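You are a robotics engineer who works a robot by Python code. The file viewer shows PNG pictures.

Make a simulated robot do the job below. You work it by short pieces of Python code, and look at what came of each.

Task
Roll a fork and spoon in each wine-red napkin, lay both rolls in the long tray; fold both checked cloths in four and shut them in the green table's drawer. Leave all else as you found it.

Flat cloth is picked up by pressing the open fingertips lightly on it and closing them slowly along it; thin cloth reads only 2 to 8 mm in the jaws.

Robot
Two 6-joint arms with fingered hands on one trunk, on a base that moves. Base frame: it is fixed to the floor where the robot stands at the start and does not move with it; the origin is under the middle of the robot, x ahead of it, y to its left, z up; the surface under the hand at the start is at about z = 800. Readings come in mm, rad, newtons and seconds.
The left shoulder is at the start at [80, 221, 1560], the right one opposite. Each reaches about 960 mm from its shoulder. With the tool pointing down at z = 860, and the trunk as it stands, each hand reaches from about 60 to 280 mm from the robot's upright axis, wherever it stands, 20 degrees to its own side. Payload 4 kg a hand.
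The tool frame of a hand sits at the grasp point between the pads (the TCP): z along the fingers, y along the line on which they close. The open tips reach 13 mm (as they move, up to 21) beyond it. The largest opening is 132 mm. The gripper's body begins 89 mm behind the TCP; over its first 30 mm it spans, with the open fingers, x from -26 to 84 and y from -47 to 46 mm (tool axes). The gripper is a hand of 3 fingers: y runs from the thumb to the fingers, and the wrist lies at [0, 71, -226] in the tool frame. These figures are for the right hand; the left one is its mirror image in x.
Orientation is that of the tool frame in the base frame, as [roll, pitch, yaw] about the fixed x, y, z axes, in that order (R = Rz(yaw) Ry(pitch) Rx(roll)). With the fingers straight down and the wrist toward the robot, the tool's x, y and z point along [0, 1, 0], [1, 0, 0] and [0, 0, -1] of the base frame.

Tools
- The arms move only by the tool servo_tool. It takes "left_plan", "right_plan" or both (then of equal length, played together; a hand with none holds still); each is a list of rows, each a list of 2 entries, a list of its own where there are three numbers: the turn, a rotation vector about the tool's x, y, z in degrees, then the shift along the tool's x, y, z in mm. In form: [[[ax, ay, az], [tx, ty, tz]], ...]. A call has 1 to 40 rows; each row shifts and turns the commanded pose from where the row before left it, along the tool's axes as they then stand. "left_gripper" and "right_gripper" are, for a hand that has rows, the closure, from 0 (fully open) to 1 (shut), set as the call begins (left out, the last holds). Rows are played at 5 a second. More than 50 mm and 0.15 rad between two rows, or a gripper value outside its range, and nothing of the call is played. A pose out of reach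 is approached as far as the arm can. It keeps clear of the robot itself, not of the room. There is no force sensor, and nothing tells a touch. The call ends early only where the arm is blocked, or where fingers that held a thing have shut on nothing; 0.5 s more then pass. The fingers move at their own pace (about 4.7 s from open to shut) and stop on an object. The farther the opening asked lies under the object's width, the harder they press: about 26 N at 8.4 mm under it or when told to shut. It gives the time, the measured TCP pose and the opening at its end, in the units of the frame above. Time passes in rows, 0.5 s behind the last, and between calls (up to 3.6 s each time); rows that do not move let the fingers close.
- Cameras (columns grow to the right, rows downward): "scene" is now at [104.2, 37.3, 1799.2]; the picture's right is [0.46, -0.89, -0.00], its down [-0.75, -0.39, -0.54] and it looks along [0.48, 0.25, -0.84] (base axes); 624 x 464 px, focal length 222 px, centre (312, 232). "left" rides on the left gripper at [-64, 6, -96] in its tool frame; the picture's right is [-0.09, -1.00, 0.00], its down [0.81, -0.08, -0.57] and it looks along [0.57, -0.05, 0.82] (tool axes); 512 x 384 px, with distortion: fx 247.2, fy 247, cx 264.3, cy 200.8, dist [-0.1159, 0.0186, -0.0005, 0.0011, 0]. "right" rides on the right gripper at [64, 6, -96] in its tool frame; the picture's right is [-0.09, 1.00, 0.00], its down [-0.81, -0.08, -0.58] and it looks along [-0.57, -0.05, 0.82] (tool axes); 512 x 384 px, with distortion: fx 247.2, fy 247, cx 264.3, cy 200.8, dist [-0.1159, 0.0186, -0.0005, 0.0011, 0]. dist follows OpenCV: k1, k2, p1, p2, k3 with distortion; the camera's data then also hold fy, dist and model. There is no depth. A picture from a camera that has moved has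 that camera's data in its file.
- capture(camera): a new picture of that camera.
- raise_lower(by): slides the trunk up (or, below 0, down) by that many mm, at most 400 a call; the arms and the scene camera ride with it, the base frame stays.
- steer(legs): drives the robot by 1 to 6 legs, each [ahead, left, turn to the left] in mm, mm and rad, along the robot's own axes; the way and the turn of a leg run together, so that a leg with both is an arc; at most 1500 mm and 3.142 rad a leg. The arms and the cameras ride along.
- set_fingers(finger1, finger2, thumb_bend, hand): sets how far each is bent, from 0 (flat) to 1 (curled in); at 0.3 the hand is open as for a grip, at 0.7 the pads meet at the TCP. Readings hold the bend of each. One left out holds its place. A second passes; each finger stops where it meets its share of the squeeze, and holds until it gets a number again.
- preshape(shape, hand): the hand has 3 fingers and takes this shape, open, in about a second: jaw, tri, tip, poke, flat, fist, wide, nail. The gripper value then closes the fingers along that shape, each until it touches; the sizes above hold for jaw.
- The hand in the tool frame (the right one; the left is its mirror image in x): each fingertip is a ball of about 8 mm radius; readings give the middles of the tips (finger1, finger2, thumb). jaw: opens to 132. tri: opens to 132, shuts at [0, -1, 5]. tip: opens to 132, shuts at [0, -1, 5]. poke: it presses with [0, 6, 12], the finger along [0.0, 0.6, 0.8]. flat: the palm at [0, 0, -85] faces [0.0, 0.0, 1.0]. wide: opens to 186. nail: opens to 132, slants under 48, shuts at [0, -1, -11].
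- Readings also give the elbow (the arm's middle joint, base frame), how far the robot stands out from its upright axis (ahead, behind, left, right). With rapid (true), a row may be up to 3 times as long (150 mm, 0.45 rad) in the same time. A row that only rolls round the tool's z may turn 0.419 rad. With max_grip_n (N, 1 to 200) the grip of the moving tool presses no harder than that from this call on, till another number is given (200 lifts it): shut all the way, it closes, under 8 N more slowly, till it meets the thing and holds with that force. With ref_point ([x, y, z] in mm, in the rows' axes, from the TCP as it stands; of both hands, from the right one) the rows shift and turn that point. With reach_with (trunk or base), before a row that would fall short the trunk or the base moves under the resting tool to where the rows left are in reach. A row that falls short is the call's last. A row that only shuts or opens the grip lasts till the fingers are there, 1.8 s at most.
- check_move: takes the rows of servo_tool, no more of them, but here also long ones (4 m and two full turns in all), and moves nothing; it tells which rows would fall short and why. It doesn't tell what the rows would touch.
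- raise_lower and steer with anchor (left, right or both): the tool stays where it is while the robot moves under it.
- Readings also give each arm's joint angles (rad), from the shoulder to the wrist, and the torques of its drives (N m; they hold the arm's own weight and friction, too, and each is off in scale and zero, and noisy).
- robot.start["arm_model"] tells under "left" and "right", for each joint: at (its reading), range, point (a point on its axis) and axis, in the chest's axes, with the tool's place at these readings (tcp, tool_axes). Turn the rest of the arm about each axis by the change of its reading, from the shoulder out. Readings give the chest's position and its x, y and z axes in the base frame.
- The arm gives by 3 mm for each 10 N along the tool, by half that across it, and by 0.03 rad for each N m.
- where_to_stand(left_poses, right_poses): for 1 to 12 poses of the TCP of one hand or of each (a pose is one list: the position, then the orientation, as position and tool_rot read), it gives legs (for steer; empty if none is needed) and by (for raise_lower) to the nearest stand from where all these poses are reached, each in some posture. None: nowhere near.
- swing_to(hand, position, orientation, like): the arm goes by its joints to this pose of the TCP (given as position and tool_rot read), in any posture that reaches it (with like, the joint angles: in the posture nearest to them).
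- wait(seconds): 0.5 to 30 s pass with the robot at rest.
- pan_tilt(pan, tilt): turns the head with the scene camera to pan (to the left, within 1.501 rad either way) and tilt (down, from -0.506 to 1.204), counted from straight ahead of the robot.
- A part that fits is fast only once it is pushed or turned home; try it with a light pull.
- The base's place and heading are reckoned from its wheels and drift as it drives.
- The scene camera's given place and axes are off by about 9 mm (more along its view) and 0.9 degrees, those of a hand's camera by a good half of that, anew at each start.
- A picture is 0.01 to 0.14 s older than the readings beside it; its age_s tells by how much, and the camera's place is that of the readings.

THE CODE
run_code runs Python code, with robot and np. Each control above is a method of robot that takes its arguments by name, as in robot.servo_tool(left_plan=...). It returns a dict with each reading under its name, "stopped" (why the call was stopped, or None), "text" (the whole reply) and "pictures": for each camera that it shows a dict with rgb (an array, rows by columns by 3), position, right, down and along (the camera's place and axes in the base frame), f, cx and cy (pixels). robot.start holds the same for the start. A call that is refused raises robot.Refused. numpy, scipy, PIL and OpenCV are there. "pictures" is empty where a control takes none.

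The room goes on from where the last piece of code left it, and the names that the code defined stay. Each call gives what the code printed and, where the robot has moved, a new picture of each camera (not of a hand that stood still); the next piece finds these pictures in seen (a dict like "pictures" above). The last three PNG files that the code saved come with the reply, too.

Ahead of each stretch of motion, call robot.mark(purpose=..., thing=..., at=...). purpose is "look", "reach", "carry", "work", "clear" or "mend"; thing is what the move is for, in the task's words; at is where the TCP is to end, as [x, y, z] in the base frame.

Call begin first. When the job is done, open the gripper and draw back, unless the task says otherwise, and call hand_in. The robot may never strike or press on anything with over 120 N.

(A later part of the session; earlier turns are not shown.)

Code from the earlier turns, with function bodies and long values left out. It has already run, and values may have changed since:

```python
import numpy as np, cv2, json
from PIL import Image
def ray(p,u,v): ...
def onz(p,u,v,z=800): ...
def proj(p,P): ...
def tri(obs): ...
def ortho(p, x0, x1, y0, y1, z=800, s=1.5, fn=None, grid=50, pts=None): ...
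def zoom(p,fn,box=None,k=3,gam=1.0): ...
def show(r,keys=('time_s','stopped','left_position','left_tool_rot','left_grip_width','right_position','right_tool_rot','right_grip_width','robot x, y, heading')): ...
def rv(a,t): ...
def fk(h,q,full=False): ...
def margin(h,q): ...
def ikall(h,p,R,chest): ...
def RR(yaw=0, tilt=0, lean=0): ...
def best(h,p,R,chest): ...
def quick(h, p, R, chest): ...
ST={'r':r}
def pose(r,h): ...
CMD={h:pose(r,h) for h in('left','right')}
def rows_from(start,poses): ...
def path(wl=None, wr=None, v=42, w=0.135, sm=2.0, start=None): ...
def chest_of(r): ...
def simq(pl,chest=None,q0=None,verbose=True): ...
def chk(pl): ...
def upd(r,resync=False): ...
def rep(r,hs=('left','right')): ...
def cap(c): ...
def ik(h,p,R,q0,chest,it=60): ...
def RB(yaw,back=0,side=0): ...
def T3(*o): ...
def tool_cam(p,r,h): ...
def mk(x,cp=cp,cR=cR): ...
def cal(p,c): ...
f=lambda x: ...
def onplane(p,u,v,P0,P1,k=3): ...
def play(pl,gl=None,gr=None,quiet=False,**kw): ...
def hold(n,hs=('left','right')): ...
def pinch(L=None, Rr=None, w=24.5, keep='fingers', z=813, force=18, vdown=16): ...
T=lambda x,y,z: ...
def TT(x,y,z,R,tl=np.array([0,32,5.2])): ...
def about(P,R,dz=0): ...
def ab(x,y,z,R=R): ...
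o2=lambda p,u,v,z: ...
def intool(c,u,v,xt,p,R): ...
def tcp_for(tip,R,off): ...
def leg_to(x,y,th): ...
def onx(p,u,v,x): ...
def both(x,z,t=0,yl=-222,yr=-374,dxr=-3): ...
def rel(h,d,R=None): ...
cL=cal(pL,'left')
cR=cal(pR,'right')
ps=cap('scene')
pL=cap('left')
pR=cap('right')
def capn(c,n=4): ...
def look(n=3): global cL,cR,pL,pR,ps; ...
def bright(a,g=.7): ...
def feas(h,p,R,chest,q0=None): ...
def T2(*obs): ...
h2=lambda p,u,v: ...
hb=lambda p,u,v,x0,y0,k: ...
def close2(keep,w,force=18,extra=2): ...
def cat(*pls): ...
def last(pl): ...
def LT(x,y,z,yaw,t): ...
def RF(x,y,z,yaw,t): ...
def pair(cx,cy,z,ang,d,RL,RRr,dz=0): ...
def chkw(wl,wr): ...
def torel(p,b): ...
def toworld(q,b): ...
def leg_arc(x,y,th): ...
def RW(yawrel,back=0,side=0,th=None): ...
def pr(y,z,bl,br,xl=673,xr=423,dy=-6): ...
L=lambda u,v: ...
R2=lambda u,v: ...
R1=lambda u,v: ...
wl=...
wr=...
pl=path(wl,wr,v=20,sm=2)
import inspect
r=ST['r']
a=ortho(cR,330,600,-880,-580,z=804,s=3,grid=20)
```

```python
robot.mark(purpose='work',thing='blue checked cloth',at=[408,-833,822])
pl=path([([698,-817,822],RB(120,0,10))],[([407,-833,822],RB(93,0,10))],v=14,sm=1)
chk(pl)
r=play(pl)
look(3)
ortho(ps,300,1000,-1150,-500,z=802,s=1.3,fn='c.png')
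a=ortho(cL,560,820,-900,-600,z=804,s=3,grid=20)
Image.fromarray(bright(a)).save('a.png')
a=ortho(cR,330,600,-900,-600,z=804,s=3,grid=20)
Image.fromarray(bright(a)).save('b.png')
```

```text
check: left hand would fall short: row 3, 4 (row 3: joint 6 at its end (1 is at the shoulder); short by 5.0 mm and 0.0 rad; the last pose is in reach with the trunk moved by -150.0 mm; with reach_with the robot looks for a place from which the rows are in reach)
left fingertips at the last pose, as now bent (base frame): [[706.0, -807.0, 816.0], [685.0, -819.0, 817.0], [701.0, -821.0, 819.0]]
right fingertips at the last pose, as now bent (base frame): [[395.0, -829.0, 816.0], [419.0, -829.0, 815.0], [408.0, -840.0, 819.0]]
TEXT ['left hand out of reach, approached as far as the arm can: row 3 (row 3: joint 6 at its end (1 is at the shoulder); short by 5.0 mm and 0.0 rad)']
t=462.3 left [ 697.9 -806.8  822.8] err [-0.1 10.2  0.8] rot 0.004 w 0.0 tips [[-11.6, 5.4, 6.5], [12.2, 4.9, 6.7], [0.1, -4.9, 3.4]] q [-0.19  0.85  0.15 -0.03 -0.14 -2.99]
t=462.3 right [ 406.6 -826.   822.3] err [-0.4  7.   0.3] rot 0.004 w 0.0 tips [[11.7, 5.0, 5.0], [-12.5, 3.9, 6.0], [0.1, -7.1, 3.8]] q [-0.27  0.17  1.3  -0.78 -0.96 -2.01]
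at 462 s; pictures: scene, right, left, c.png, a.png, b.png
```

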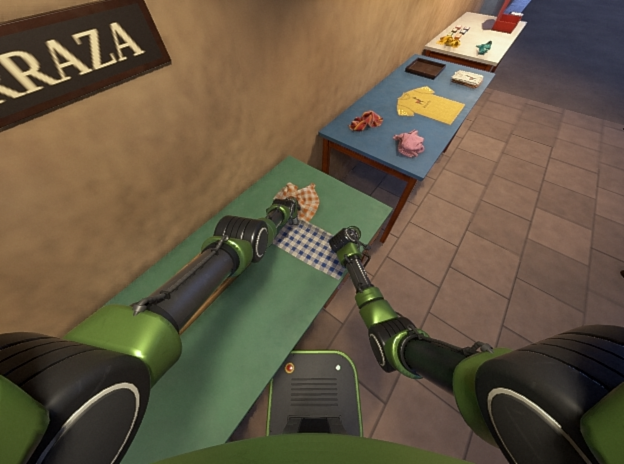

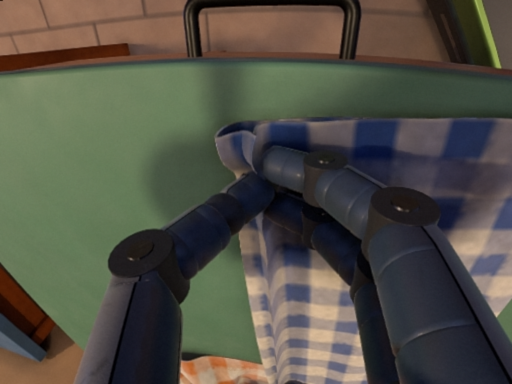

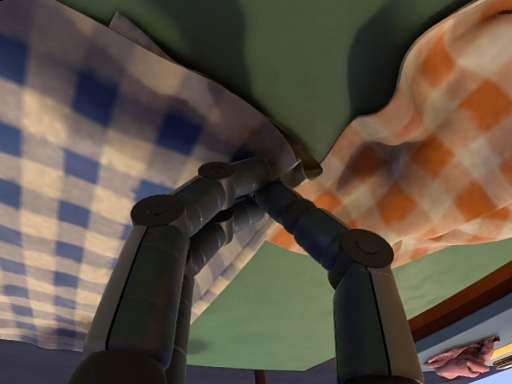

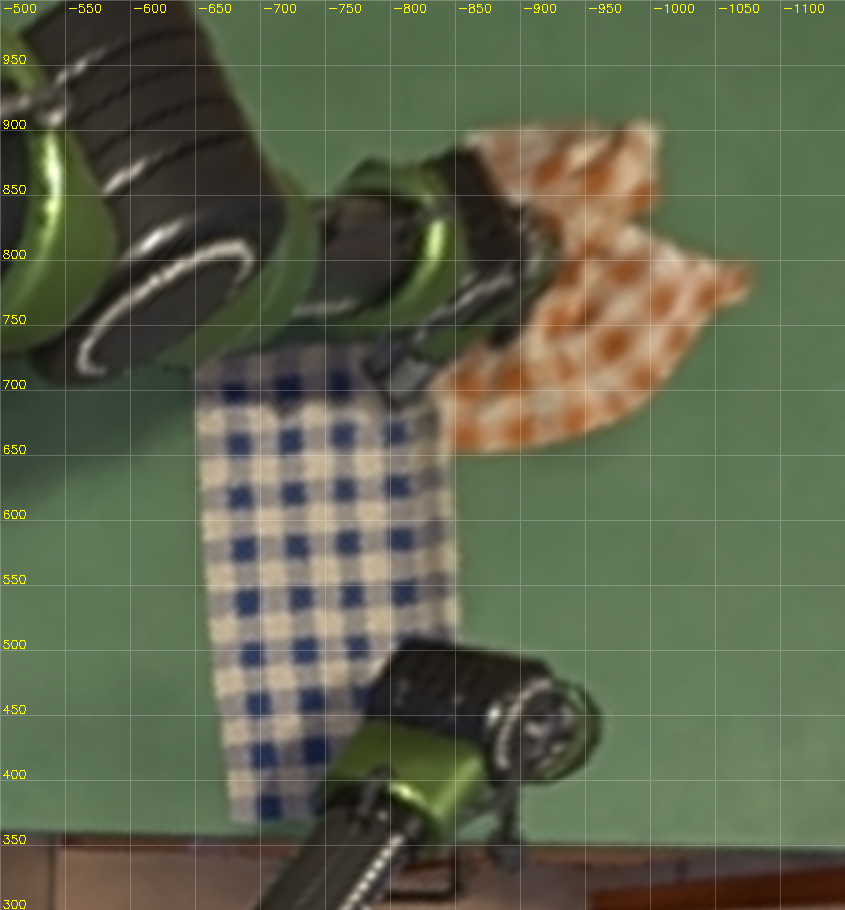

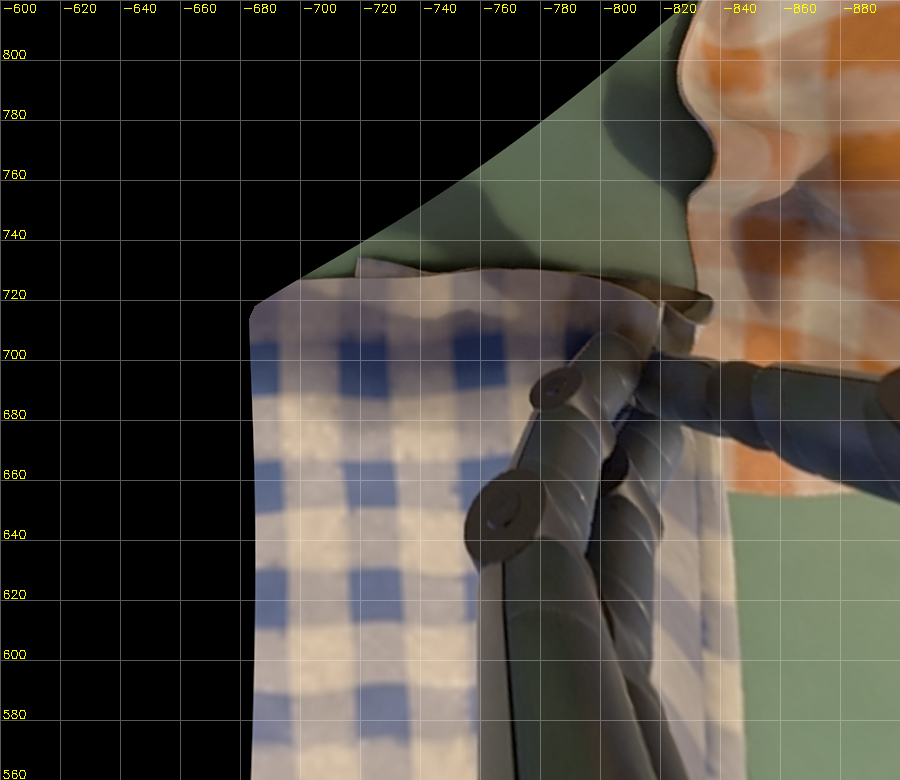

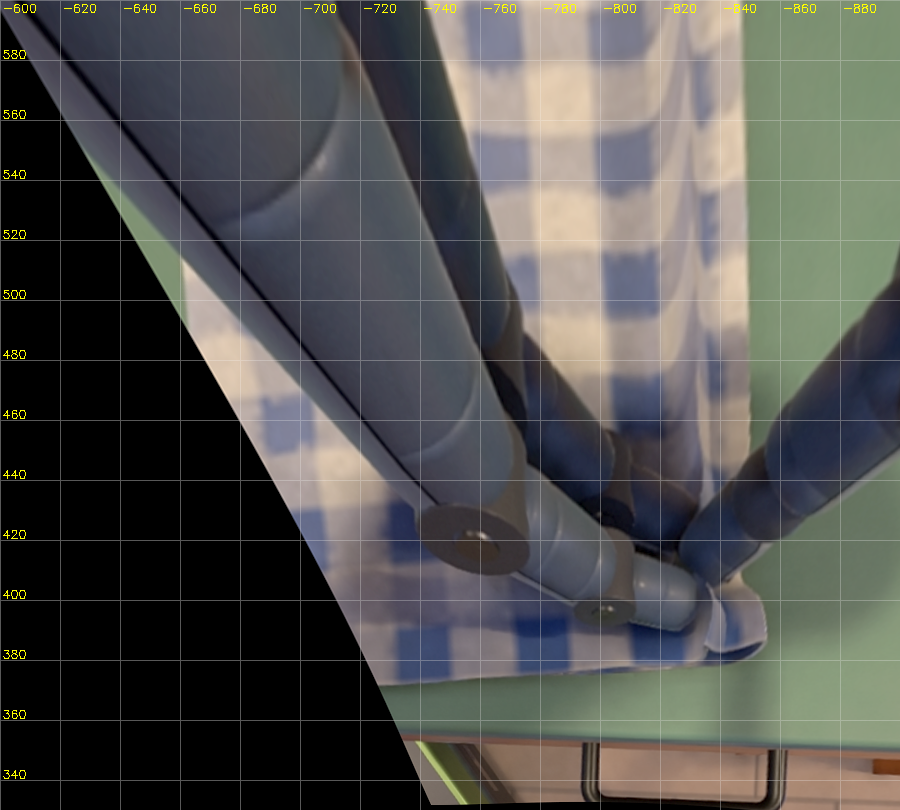

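```python
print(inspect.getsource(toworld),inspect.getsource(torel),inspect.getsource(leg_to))
for h in CMD: CMD[h]=pose(ST['r'],h)
bx,by,th=ST['r']['robot x, y, heading']
def W2(a,l,z,b=None):
    bx,by,th=b or ST['r']['robot x, y, heading']
    return np.array([bx+a*np.cos(th)-l*np.sin(th),by+a*np.sin(th)+l*np.cos(th),z])
for a in (300,340,380,420):
  for bk in (10,20):
    wl=[([695,-760,900],RB(122,0,10)),(W2(a,146,1010),RW(206,bk))]
    wr=[([404,-780,900],RB(95,0,10)),(W2(a,-146,1010),RW(179,bk))]
    wl+=[(W2(a,146,880),RW(206,10)),(W2(a+240,146,824),RW(206,10))]
    wr+=[(W2(a,-146,880),RW(179,10)),(W2(a+240,-146,824),RW(179,10))]
    print(a,bk,chkw(wl,wr))
```

```text
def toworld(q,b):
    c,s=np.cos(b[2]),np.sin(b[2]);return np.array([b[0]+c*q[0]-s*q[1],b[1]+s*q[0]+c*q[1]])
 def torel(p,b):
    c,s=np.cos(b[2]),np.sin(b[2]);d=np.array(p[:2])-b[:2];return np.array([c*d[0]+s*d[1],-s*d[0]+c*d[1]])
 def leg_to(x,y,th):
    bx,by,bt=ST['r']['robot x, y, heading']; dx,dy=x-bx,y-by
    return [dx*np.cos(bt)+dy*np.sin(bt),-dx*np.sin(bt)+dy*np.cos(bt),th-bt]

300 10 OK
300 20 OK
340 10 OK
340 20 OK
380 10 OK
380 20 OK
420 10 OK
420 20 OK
at 462 s; pictures: scene
```

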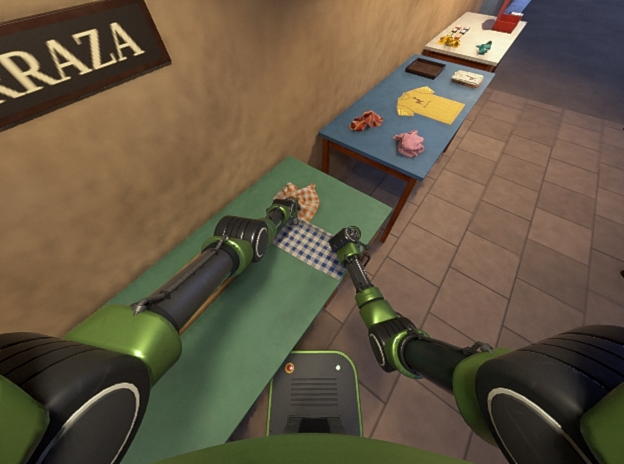

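```python
robot.mark(purpose='mend',thing='blue checked cloth',at=W2(340,-146,1012).round().tolist())
wl=[([695,-765,905],RB(122,0,10)),([668,-640,1005],RB(130,0,10)),(W2(340,146,1012),RW(206,10))]
wr=[([404,-785,905],RB(95,0,10)),([383,-705,1005],RB(103,0,10)),(W2(340,-146,1012),RW(179,10))]
pl=path(wl,wr,v=38,sm=2)
print([round(np.linalg.norm(a[0]-b[0])) for a,b in zip(pl['left'],pl['right'])])
if chk(pl):
    r=play(pl)
    look(3)
    zoom(pL,'a.png',k=2,gam=.8);zoom(pR,'b.png',k=2,gam=.8);zoom(ps,'c.png',box=(200,200,440,420),k=4)
```

```text
[292, 292, 292, 291, 291, 291, 292, 291, 289, 288, 287, 287, 288, 289, 291, 292]
check: every row is in reach
t=466.1 left [ 509.1 -437.7 1013.9] err [-0.95  1.67  1.9 ] rot 0.002 w 0.0 tips [[-11.6, 5.4, 6.5], [11.9, 5.3, 4.4], [0.1, -4.9, 3.4]] q [-0.6  -0.48  2.47 -0.68 -1.45 -2.17]
t=466.1 right [ 272.4 -607.9 1011.6] err [ 0.21  0.84 -0.4 ] rot 0.004 w 0.0 tips [[12.0, 3.6, 3.9], [-12.5, 3.9, 6.0], [0.1, -7.1, 3.8]] q [-0.47 -0.56  2.5  -0.41 -1.16 -2.63]
at 467 s; pictures: scene, right, left, a.png, b.png, c.png
```

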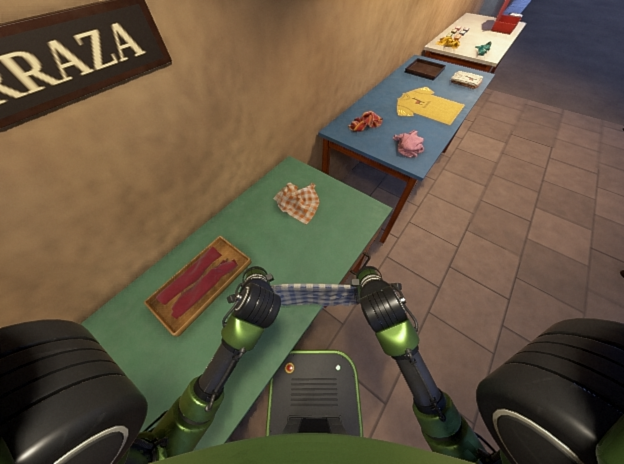

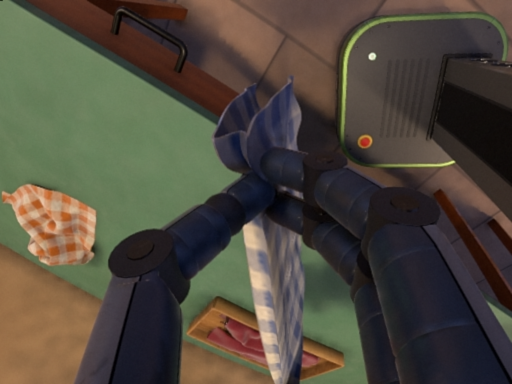

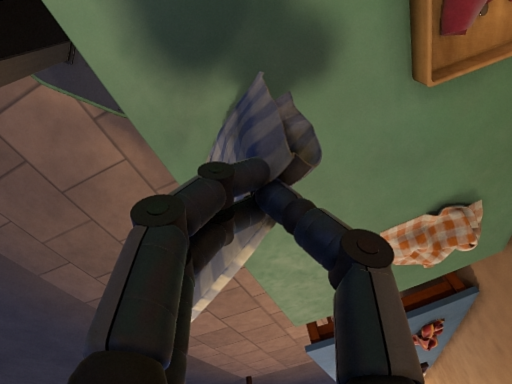

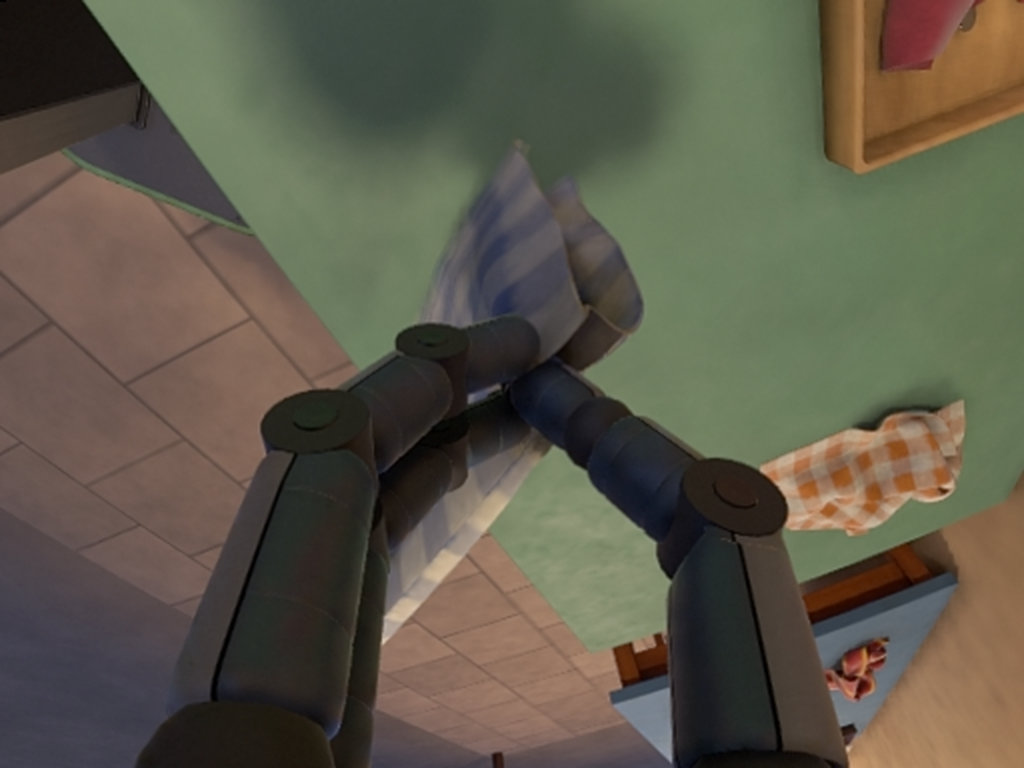

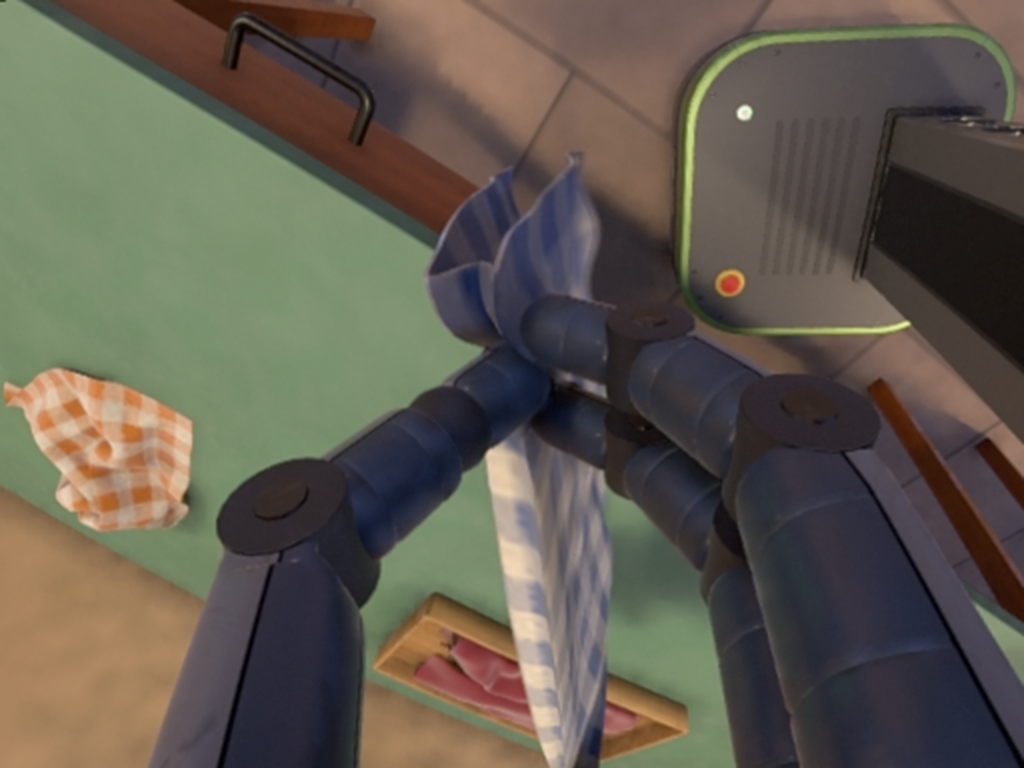

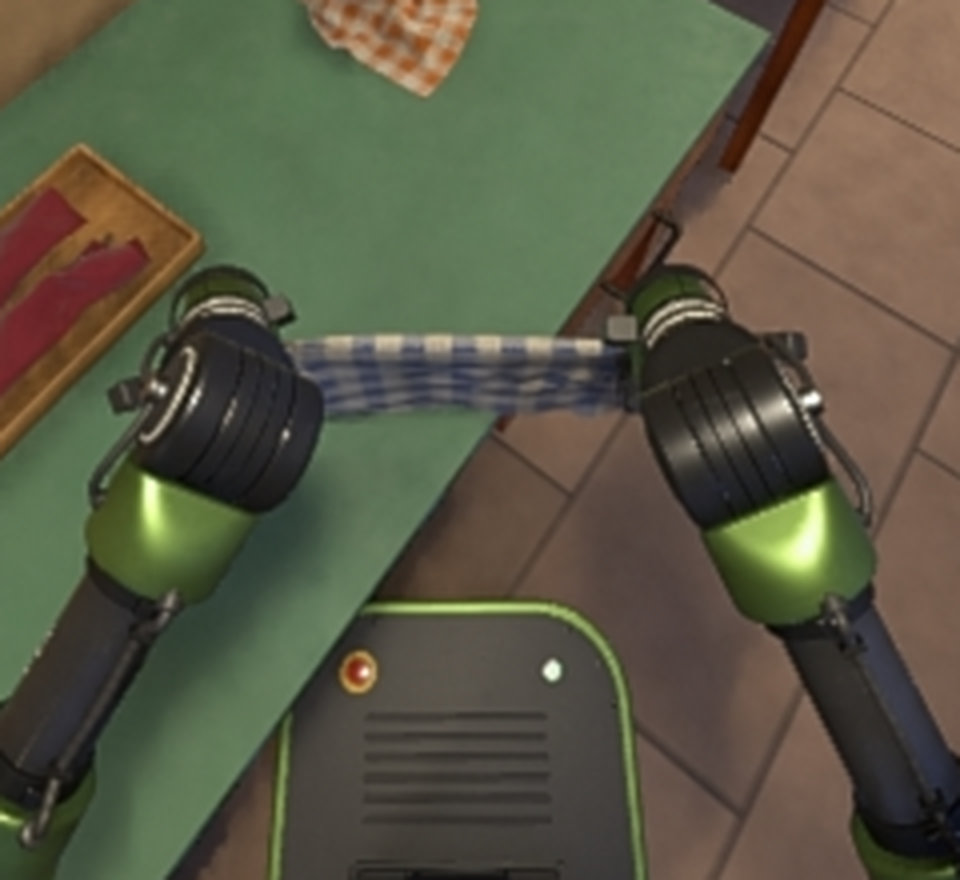

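```python
robot.mark(purpose='carry',thing='blue checked cloth',at=[320,-700,1012])
lg=leg_arc(-18,-540,-0.031);print(lg)
r=upd(robot.steer(legs=[lg]),True);show(r)
look(3)
ortho(ps,200,1100,-1250,-100,z=801,s=0.9,fn='c.png')
zoom(pL,'a.png',k=2,gam=.8);zoom(pR,'b.png',k=2,gam=.8)
```

```text
[-50.3, -371.2, 0.921]
{'time_s': 469.7, 'stopped': None, 'left_position': [316.6, -411.1, 1013.6], 'left_tool_rot': [-2.988, -0.076, -1.151], 'left_grip_width': 0.0, 'right_position': [310.0, -702.5, 1011.9], 'right_tool_rot': [-2.969, 0.003, -1.617], 'right_grip_width': 0.0, 'robot x, y, heading': [-28.0, -548.5, -0.018]}
at 470 s; pictures: scene, right, left, c.png, a.png, b.png
```

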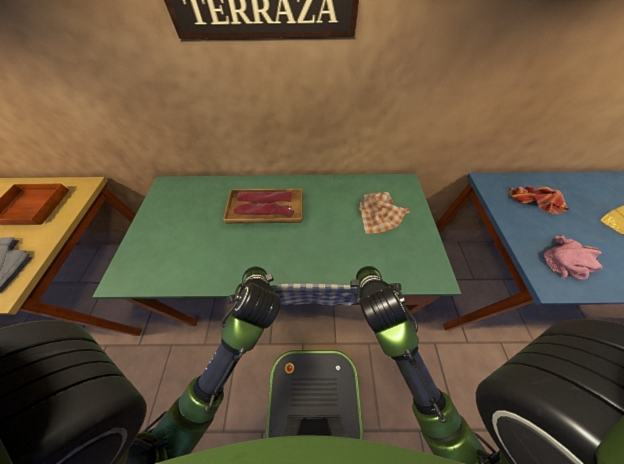

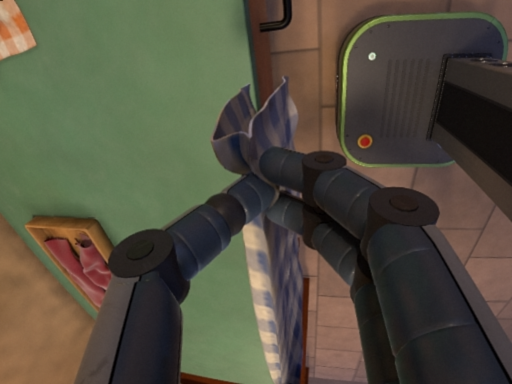

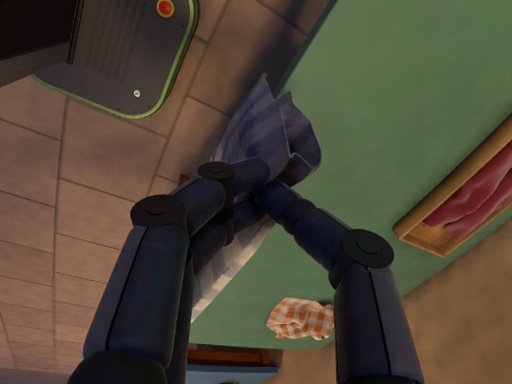

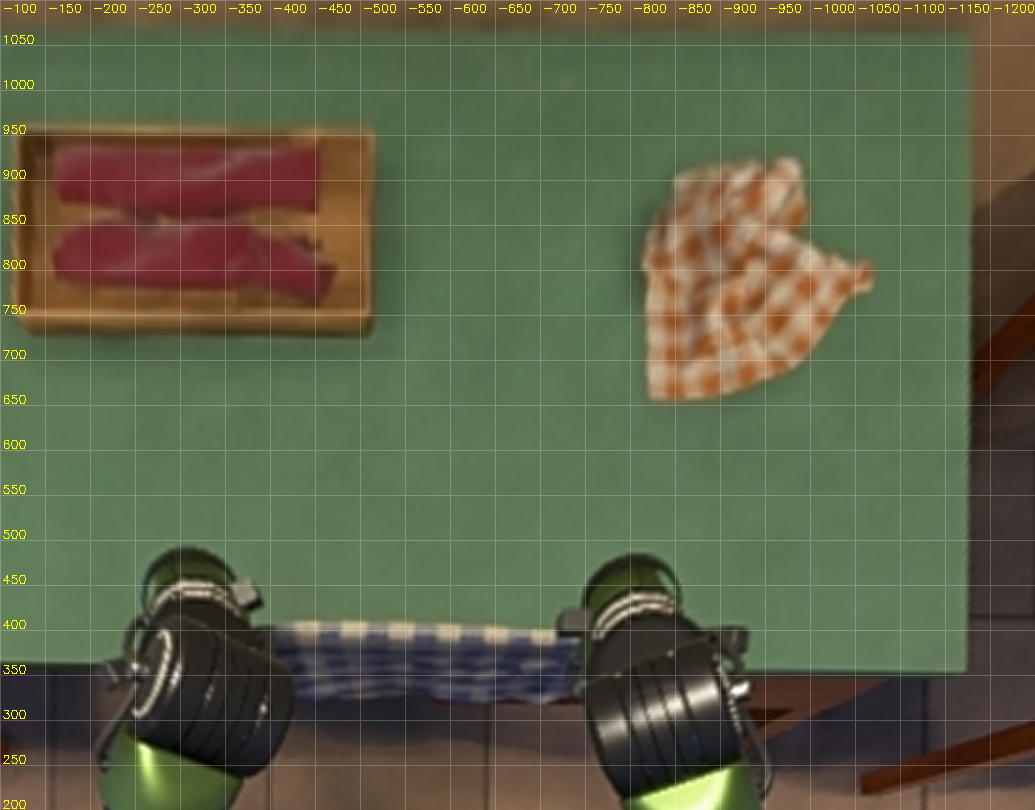

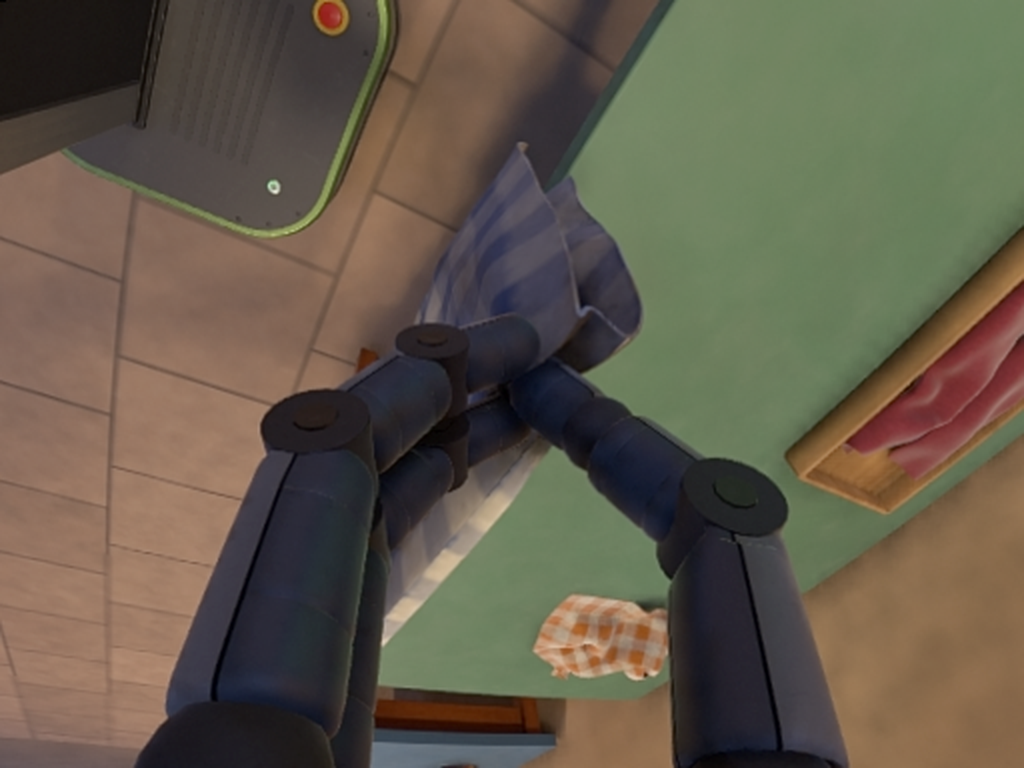

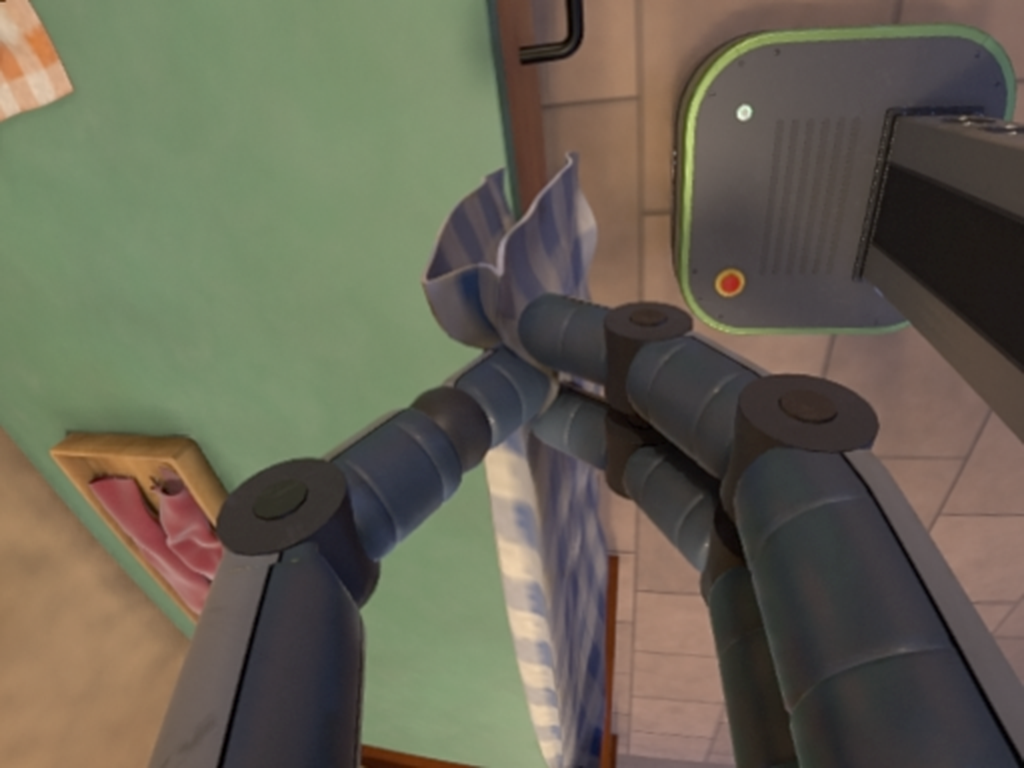

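```python
print('edge R',o2(cR,497,2,801),o2(cR,509,170,801))
print('edge L',o2(cL,672,4,801),o2(cL,570,178,801))
for z in (835,850,865):
    print(z,'R lead',o2(cR,502,170,z),'R trail',o2(cR,573,154,z),'L lead',o2(cL,570,178,z),'L trail',o2(cL,522,145,z))
```

```text
edge R [ 353.35 -800.84  801.  ] [ 360.59 -716.64  801.  ]
edge L [ 368.21 -285.45  801.  ] [ 368.98 -391.38  801.  ]
835 R lead [ 355.98 -722.57  835.  ] R trail [ 318.36 -726.27  835.  ] L lead [ 357.62 -386.94  835.  ] L trail [ 325.92 -384.33  835.  ]
850 R lead [ 352.1  -724.97  850.  ] R trail [ 316.59 -728.46  850.  ] L lead [ 352.6  -384.98  850.  ] L trail [ 322.64 -382.51  850.  ]
865 R lead [ 348.22 -727.37  865.  ] R trail [ 314.82 -730.66  865.  ] L lead [ 347.59 -383.01  865.  ] L trail [ 319.36 -380.69  865.  ]
at 470 s; pictures: none, as the robot has not moved
```

```python
RL,RRt=CMD['left'][1],CMD['right'][1]
def two(xs):
    wl=[(np.array([x+3.3,-411,z]),RL)+tuple(v) for x,z,*v in xs]
    wr=[(np.array([x-3.3,-702.5,z]),RRt)+tuple(v) for x,z,*v in xs]
    return wl,wr
robot.mark(purpose='work',thing='blue checked cloth',at=[396,-702,822])
p1=path(*two([(675,1008)]),v=40,sm=3)
p2=path(*two([(545,952,24),(415,842,24),(399,822,14)]),sm=1.5,start=last(p1))
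pl=cat(p1,p2)
print(len(pl['left']))
if chk(pl):
    r=play(pl)
    look(3)
    ortho(ps,300,800,-850,-250,z=803,s=1.6,fn='c.png')
    zoom(pL,'a.png',k=2,gam=.8);zoom(pR,'b.png',k=2,gam=.8)
```

```text
30
check: every row is in reach
t=476.8 left [ 402.2 -413.1  821.8] err [-0.1 -2.1 -0.2] rot 0.002 w 0.0 tips [[-11.6, 5.4, 6.5], [11.9, 5.3, 4.4], [0.1, -4.9, 3.4]] q [-0.41 -0.3   1.78 -0.72 -0.94 -1.98]
t=476.8 right [ 395.7 -704.   822.1] err [ 0.  -1.5  0.1] rot 0.003 w 0.0 tips [[12.0, 3.6, 3.9], [-12.5, 3.9, 6.0], [0.1, -7.1, 3.8]] q [-0.32 -0.34  1.81 -0.43 -0.67 -2.56]
at 477 s; pictures: scene, right, left, c.png, a.png, b.png
```

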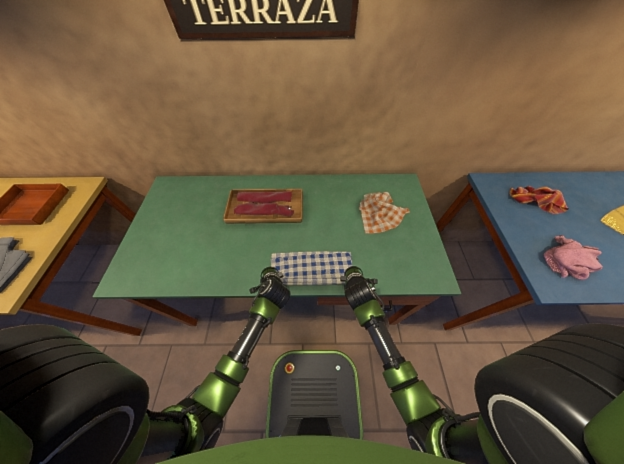

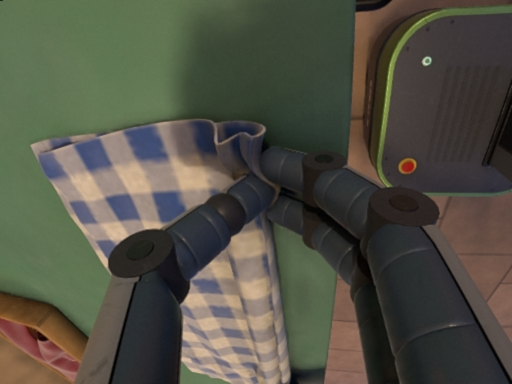

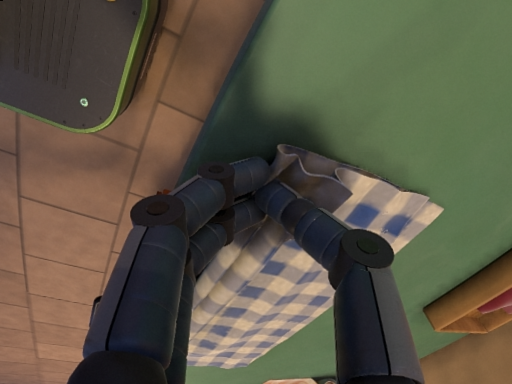

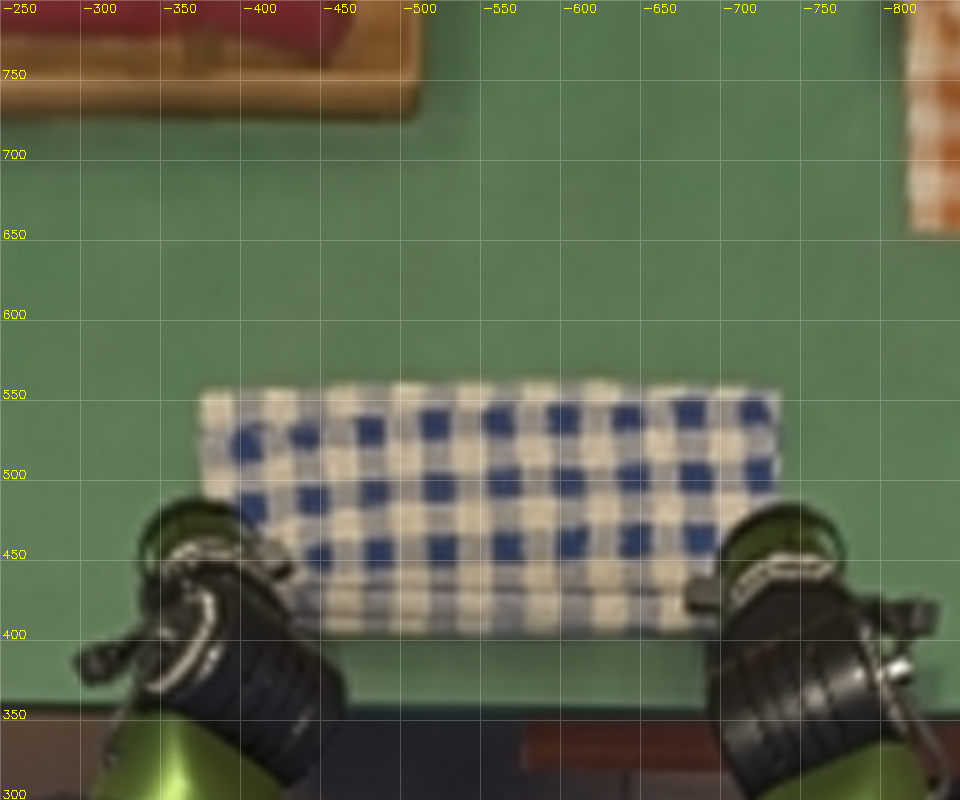

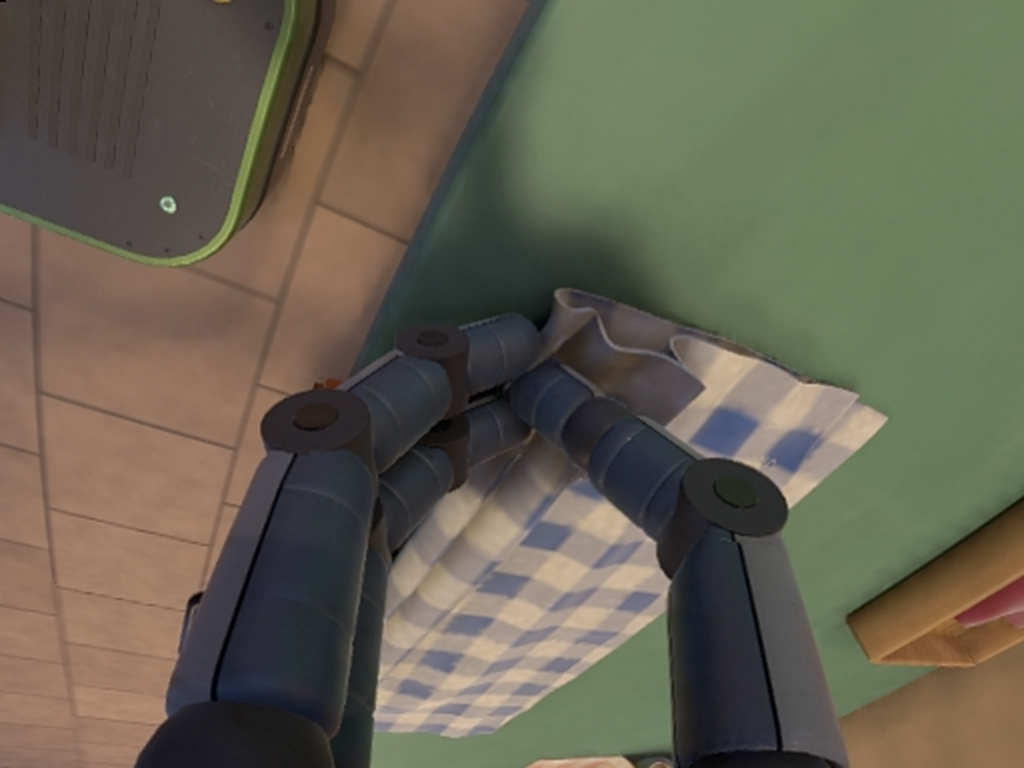

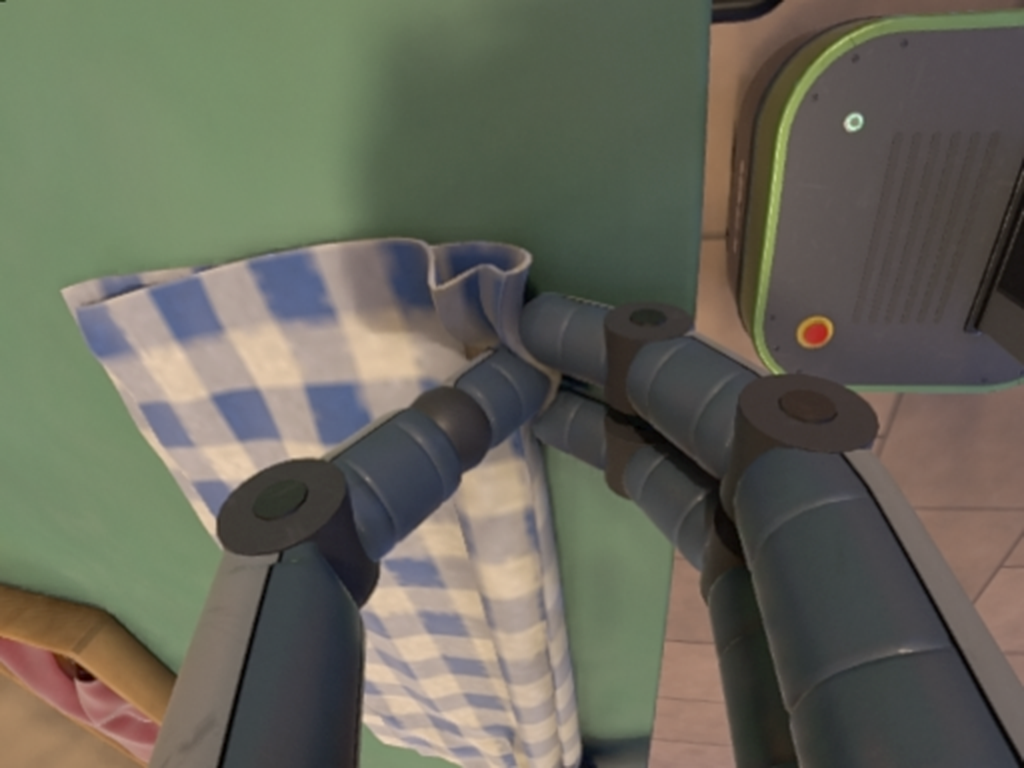

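```python
robot.mark(purpose='clear',thing='blue checked cloth',at=[400,-702,960])
r=play(hold(5),gl=0.73,gr=0.73,quiet=True)
wl=[([402,-411,850],RL,14),([425,-411,965],RB(195,10))]
wr=[([396,-702.5,850],RRt,14),([415,-702,965],RB(185,10))]
pl=path(wl,wr,v=40,sm=1.5)
if chk(pl): r=play(pl)
look(3)
ortho(ps,300,1000,-1150,-300,z=803,s=1.2,fn='c.png')
zoom(pL,'a.png',k=2,gam=.8);zoom(pR,'b.png',k=2,gam=.8)
```

```text
check: every row is in reach
t=481.3 left [ 425.1 -411.6  964.7] err [ 0.1 -0.6 -0.3] rot 0.004 w 35.6 tips [[-11.5, 25.3, 5.2], [12.2, 26.5, 5.7], [-0.2, -27.4, 4.9]] q [-0.35 -0.26  2.16 -0.47 -1.17 -2.48]
t=481.3 right [ 415.1 -702.9  965.1] err [ 0.1 -0.9  0.1] rot 0.005 w 36.5 tips [[12.0, 26.3, 4.7], [-11.9, 26.1, 5.1], [0.0, -26.8, 4.7]] q [-0.27 -0.3   2.19 -0.15 -1.03 -2.96]
at 481 s; pictures: scene, right, left, c.png, a.png, b.png
```

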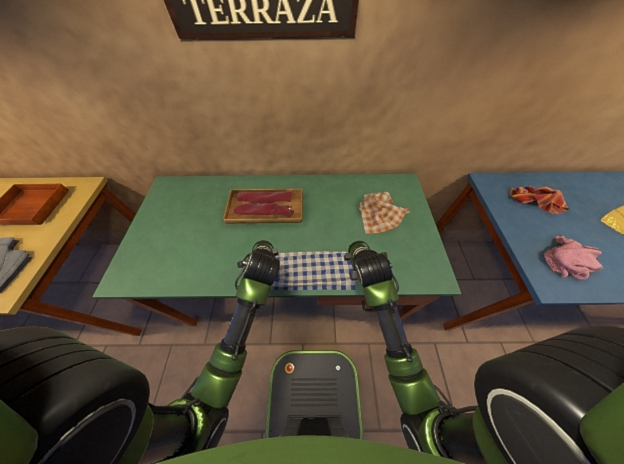

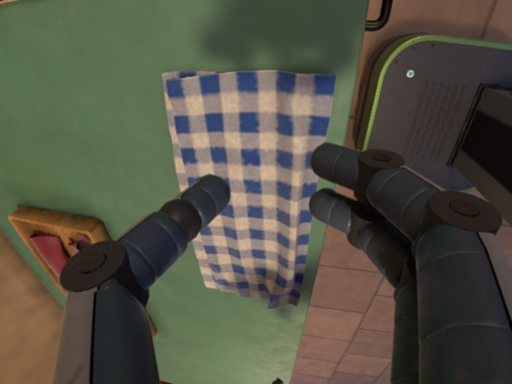

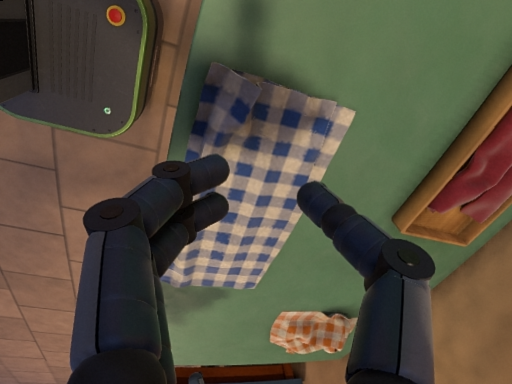

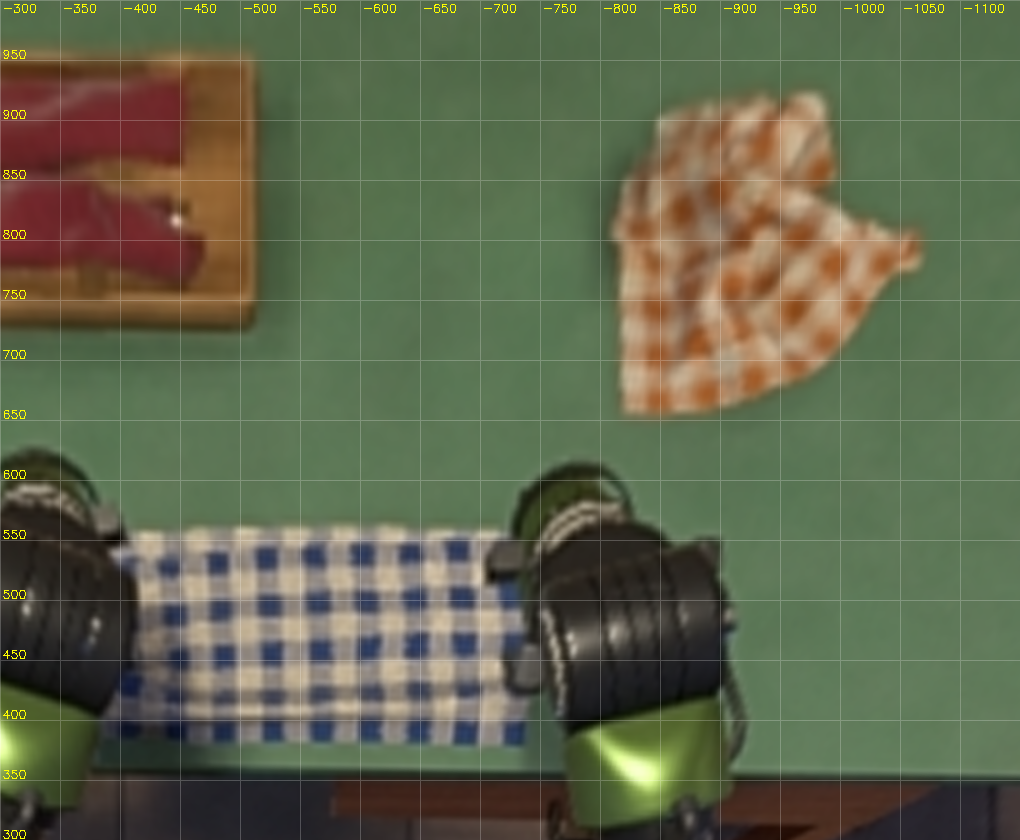

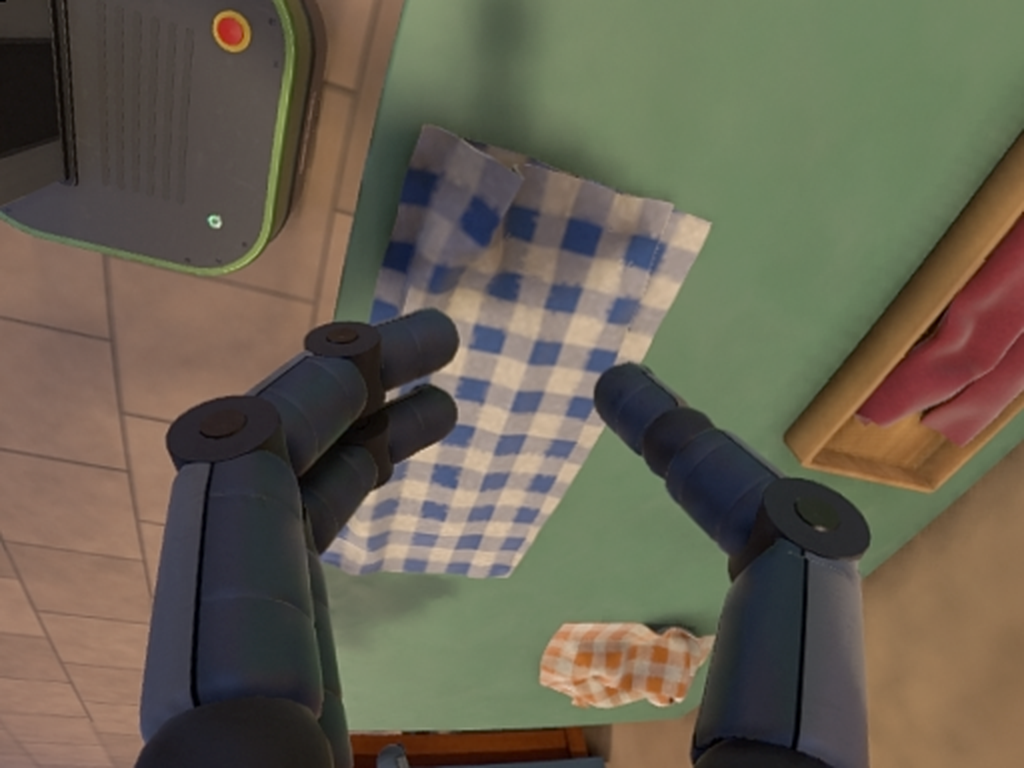

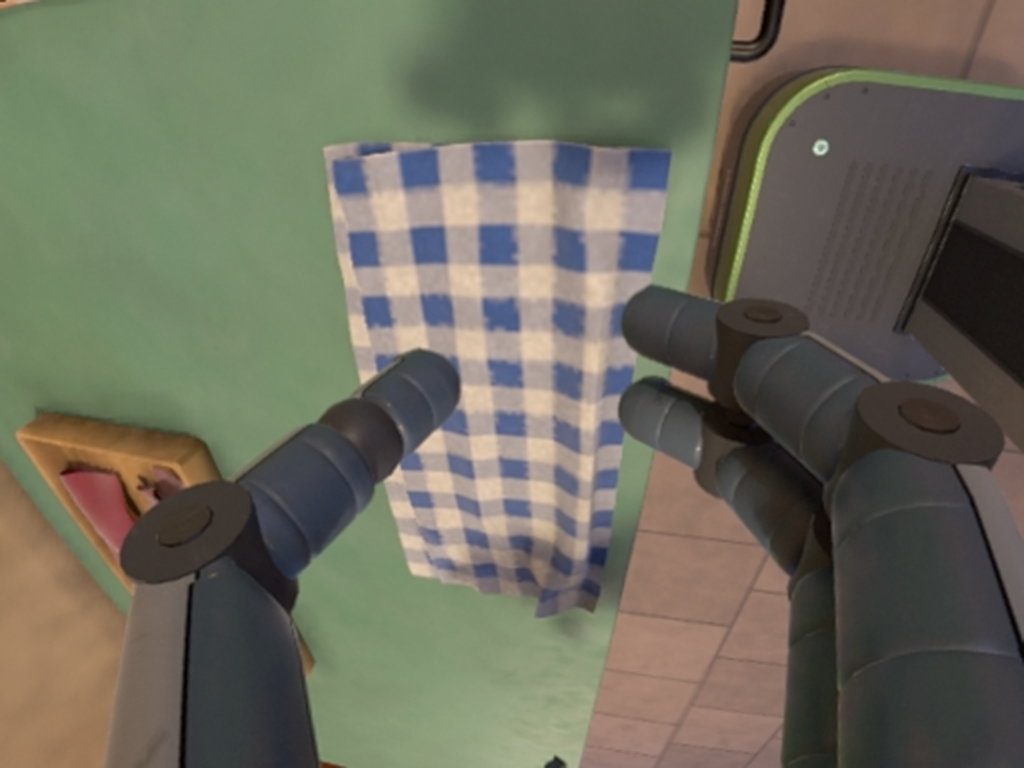

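```python
robot.mark(purpose='reach',thing='orange checked cloth',at=[545,-1000,965])
lg=leg_arc(100,-845,0.0);print(lg)
r=upd(robot.steer(legs=[lg]),True);show(r);print(r['chest position'])
look(4)
ortho(ps,600,980,-1120,-760,z=806,s=2.6,fn='c.png',grid=20)
zoom(pL,'a.png',k=2,gam=.8);zoom(pR,'b.png',k=2,gam=.8)
```

```text
[130.8, -295.0, 0.018]
{'time_s': 483.6, 'stopped': None, 'left_position': [547.9, -693.7, 964.7], 'left_tool_rot': [-2.972, -0.046, -1.298], 'left_grip_width': 35.6, 'right_position': [543.8, -984.5, 965.6], 'right_tool_rot': [-2.967, -0.014, -1.468], 'right_grip_width': 36.5, 'robot x, y, heading': [101.6, -840.6, 0.0]}
[102.3, -840.5, 1471.9]
at 484 s; pictures: scene, right, left, c.png, a.png, b.png
```

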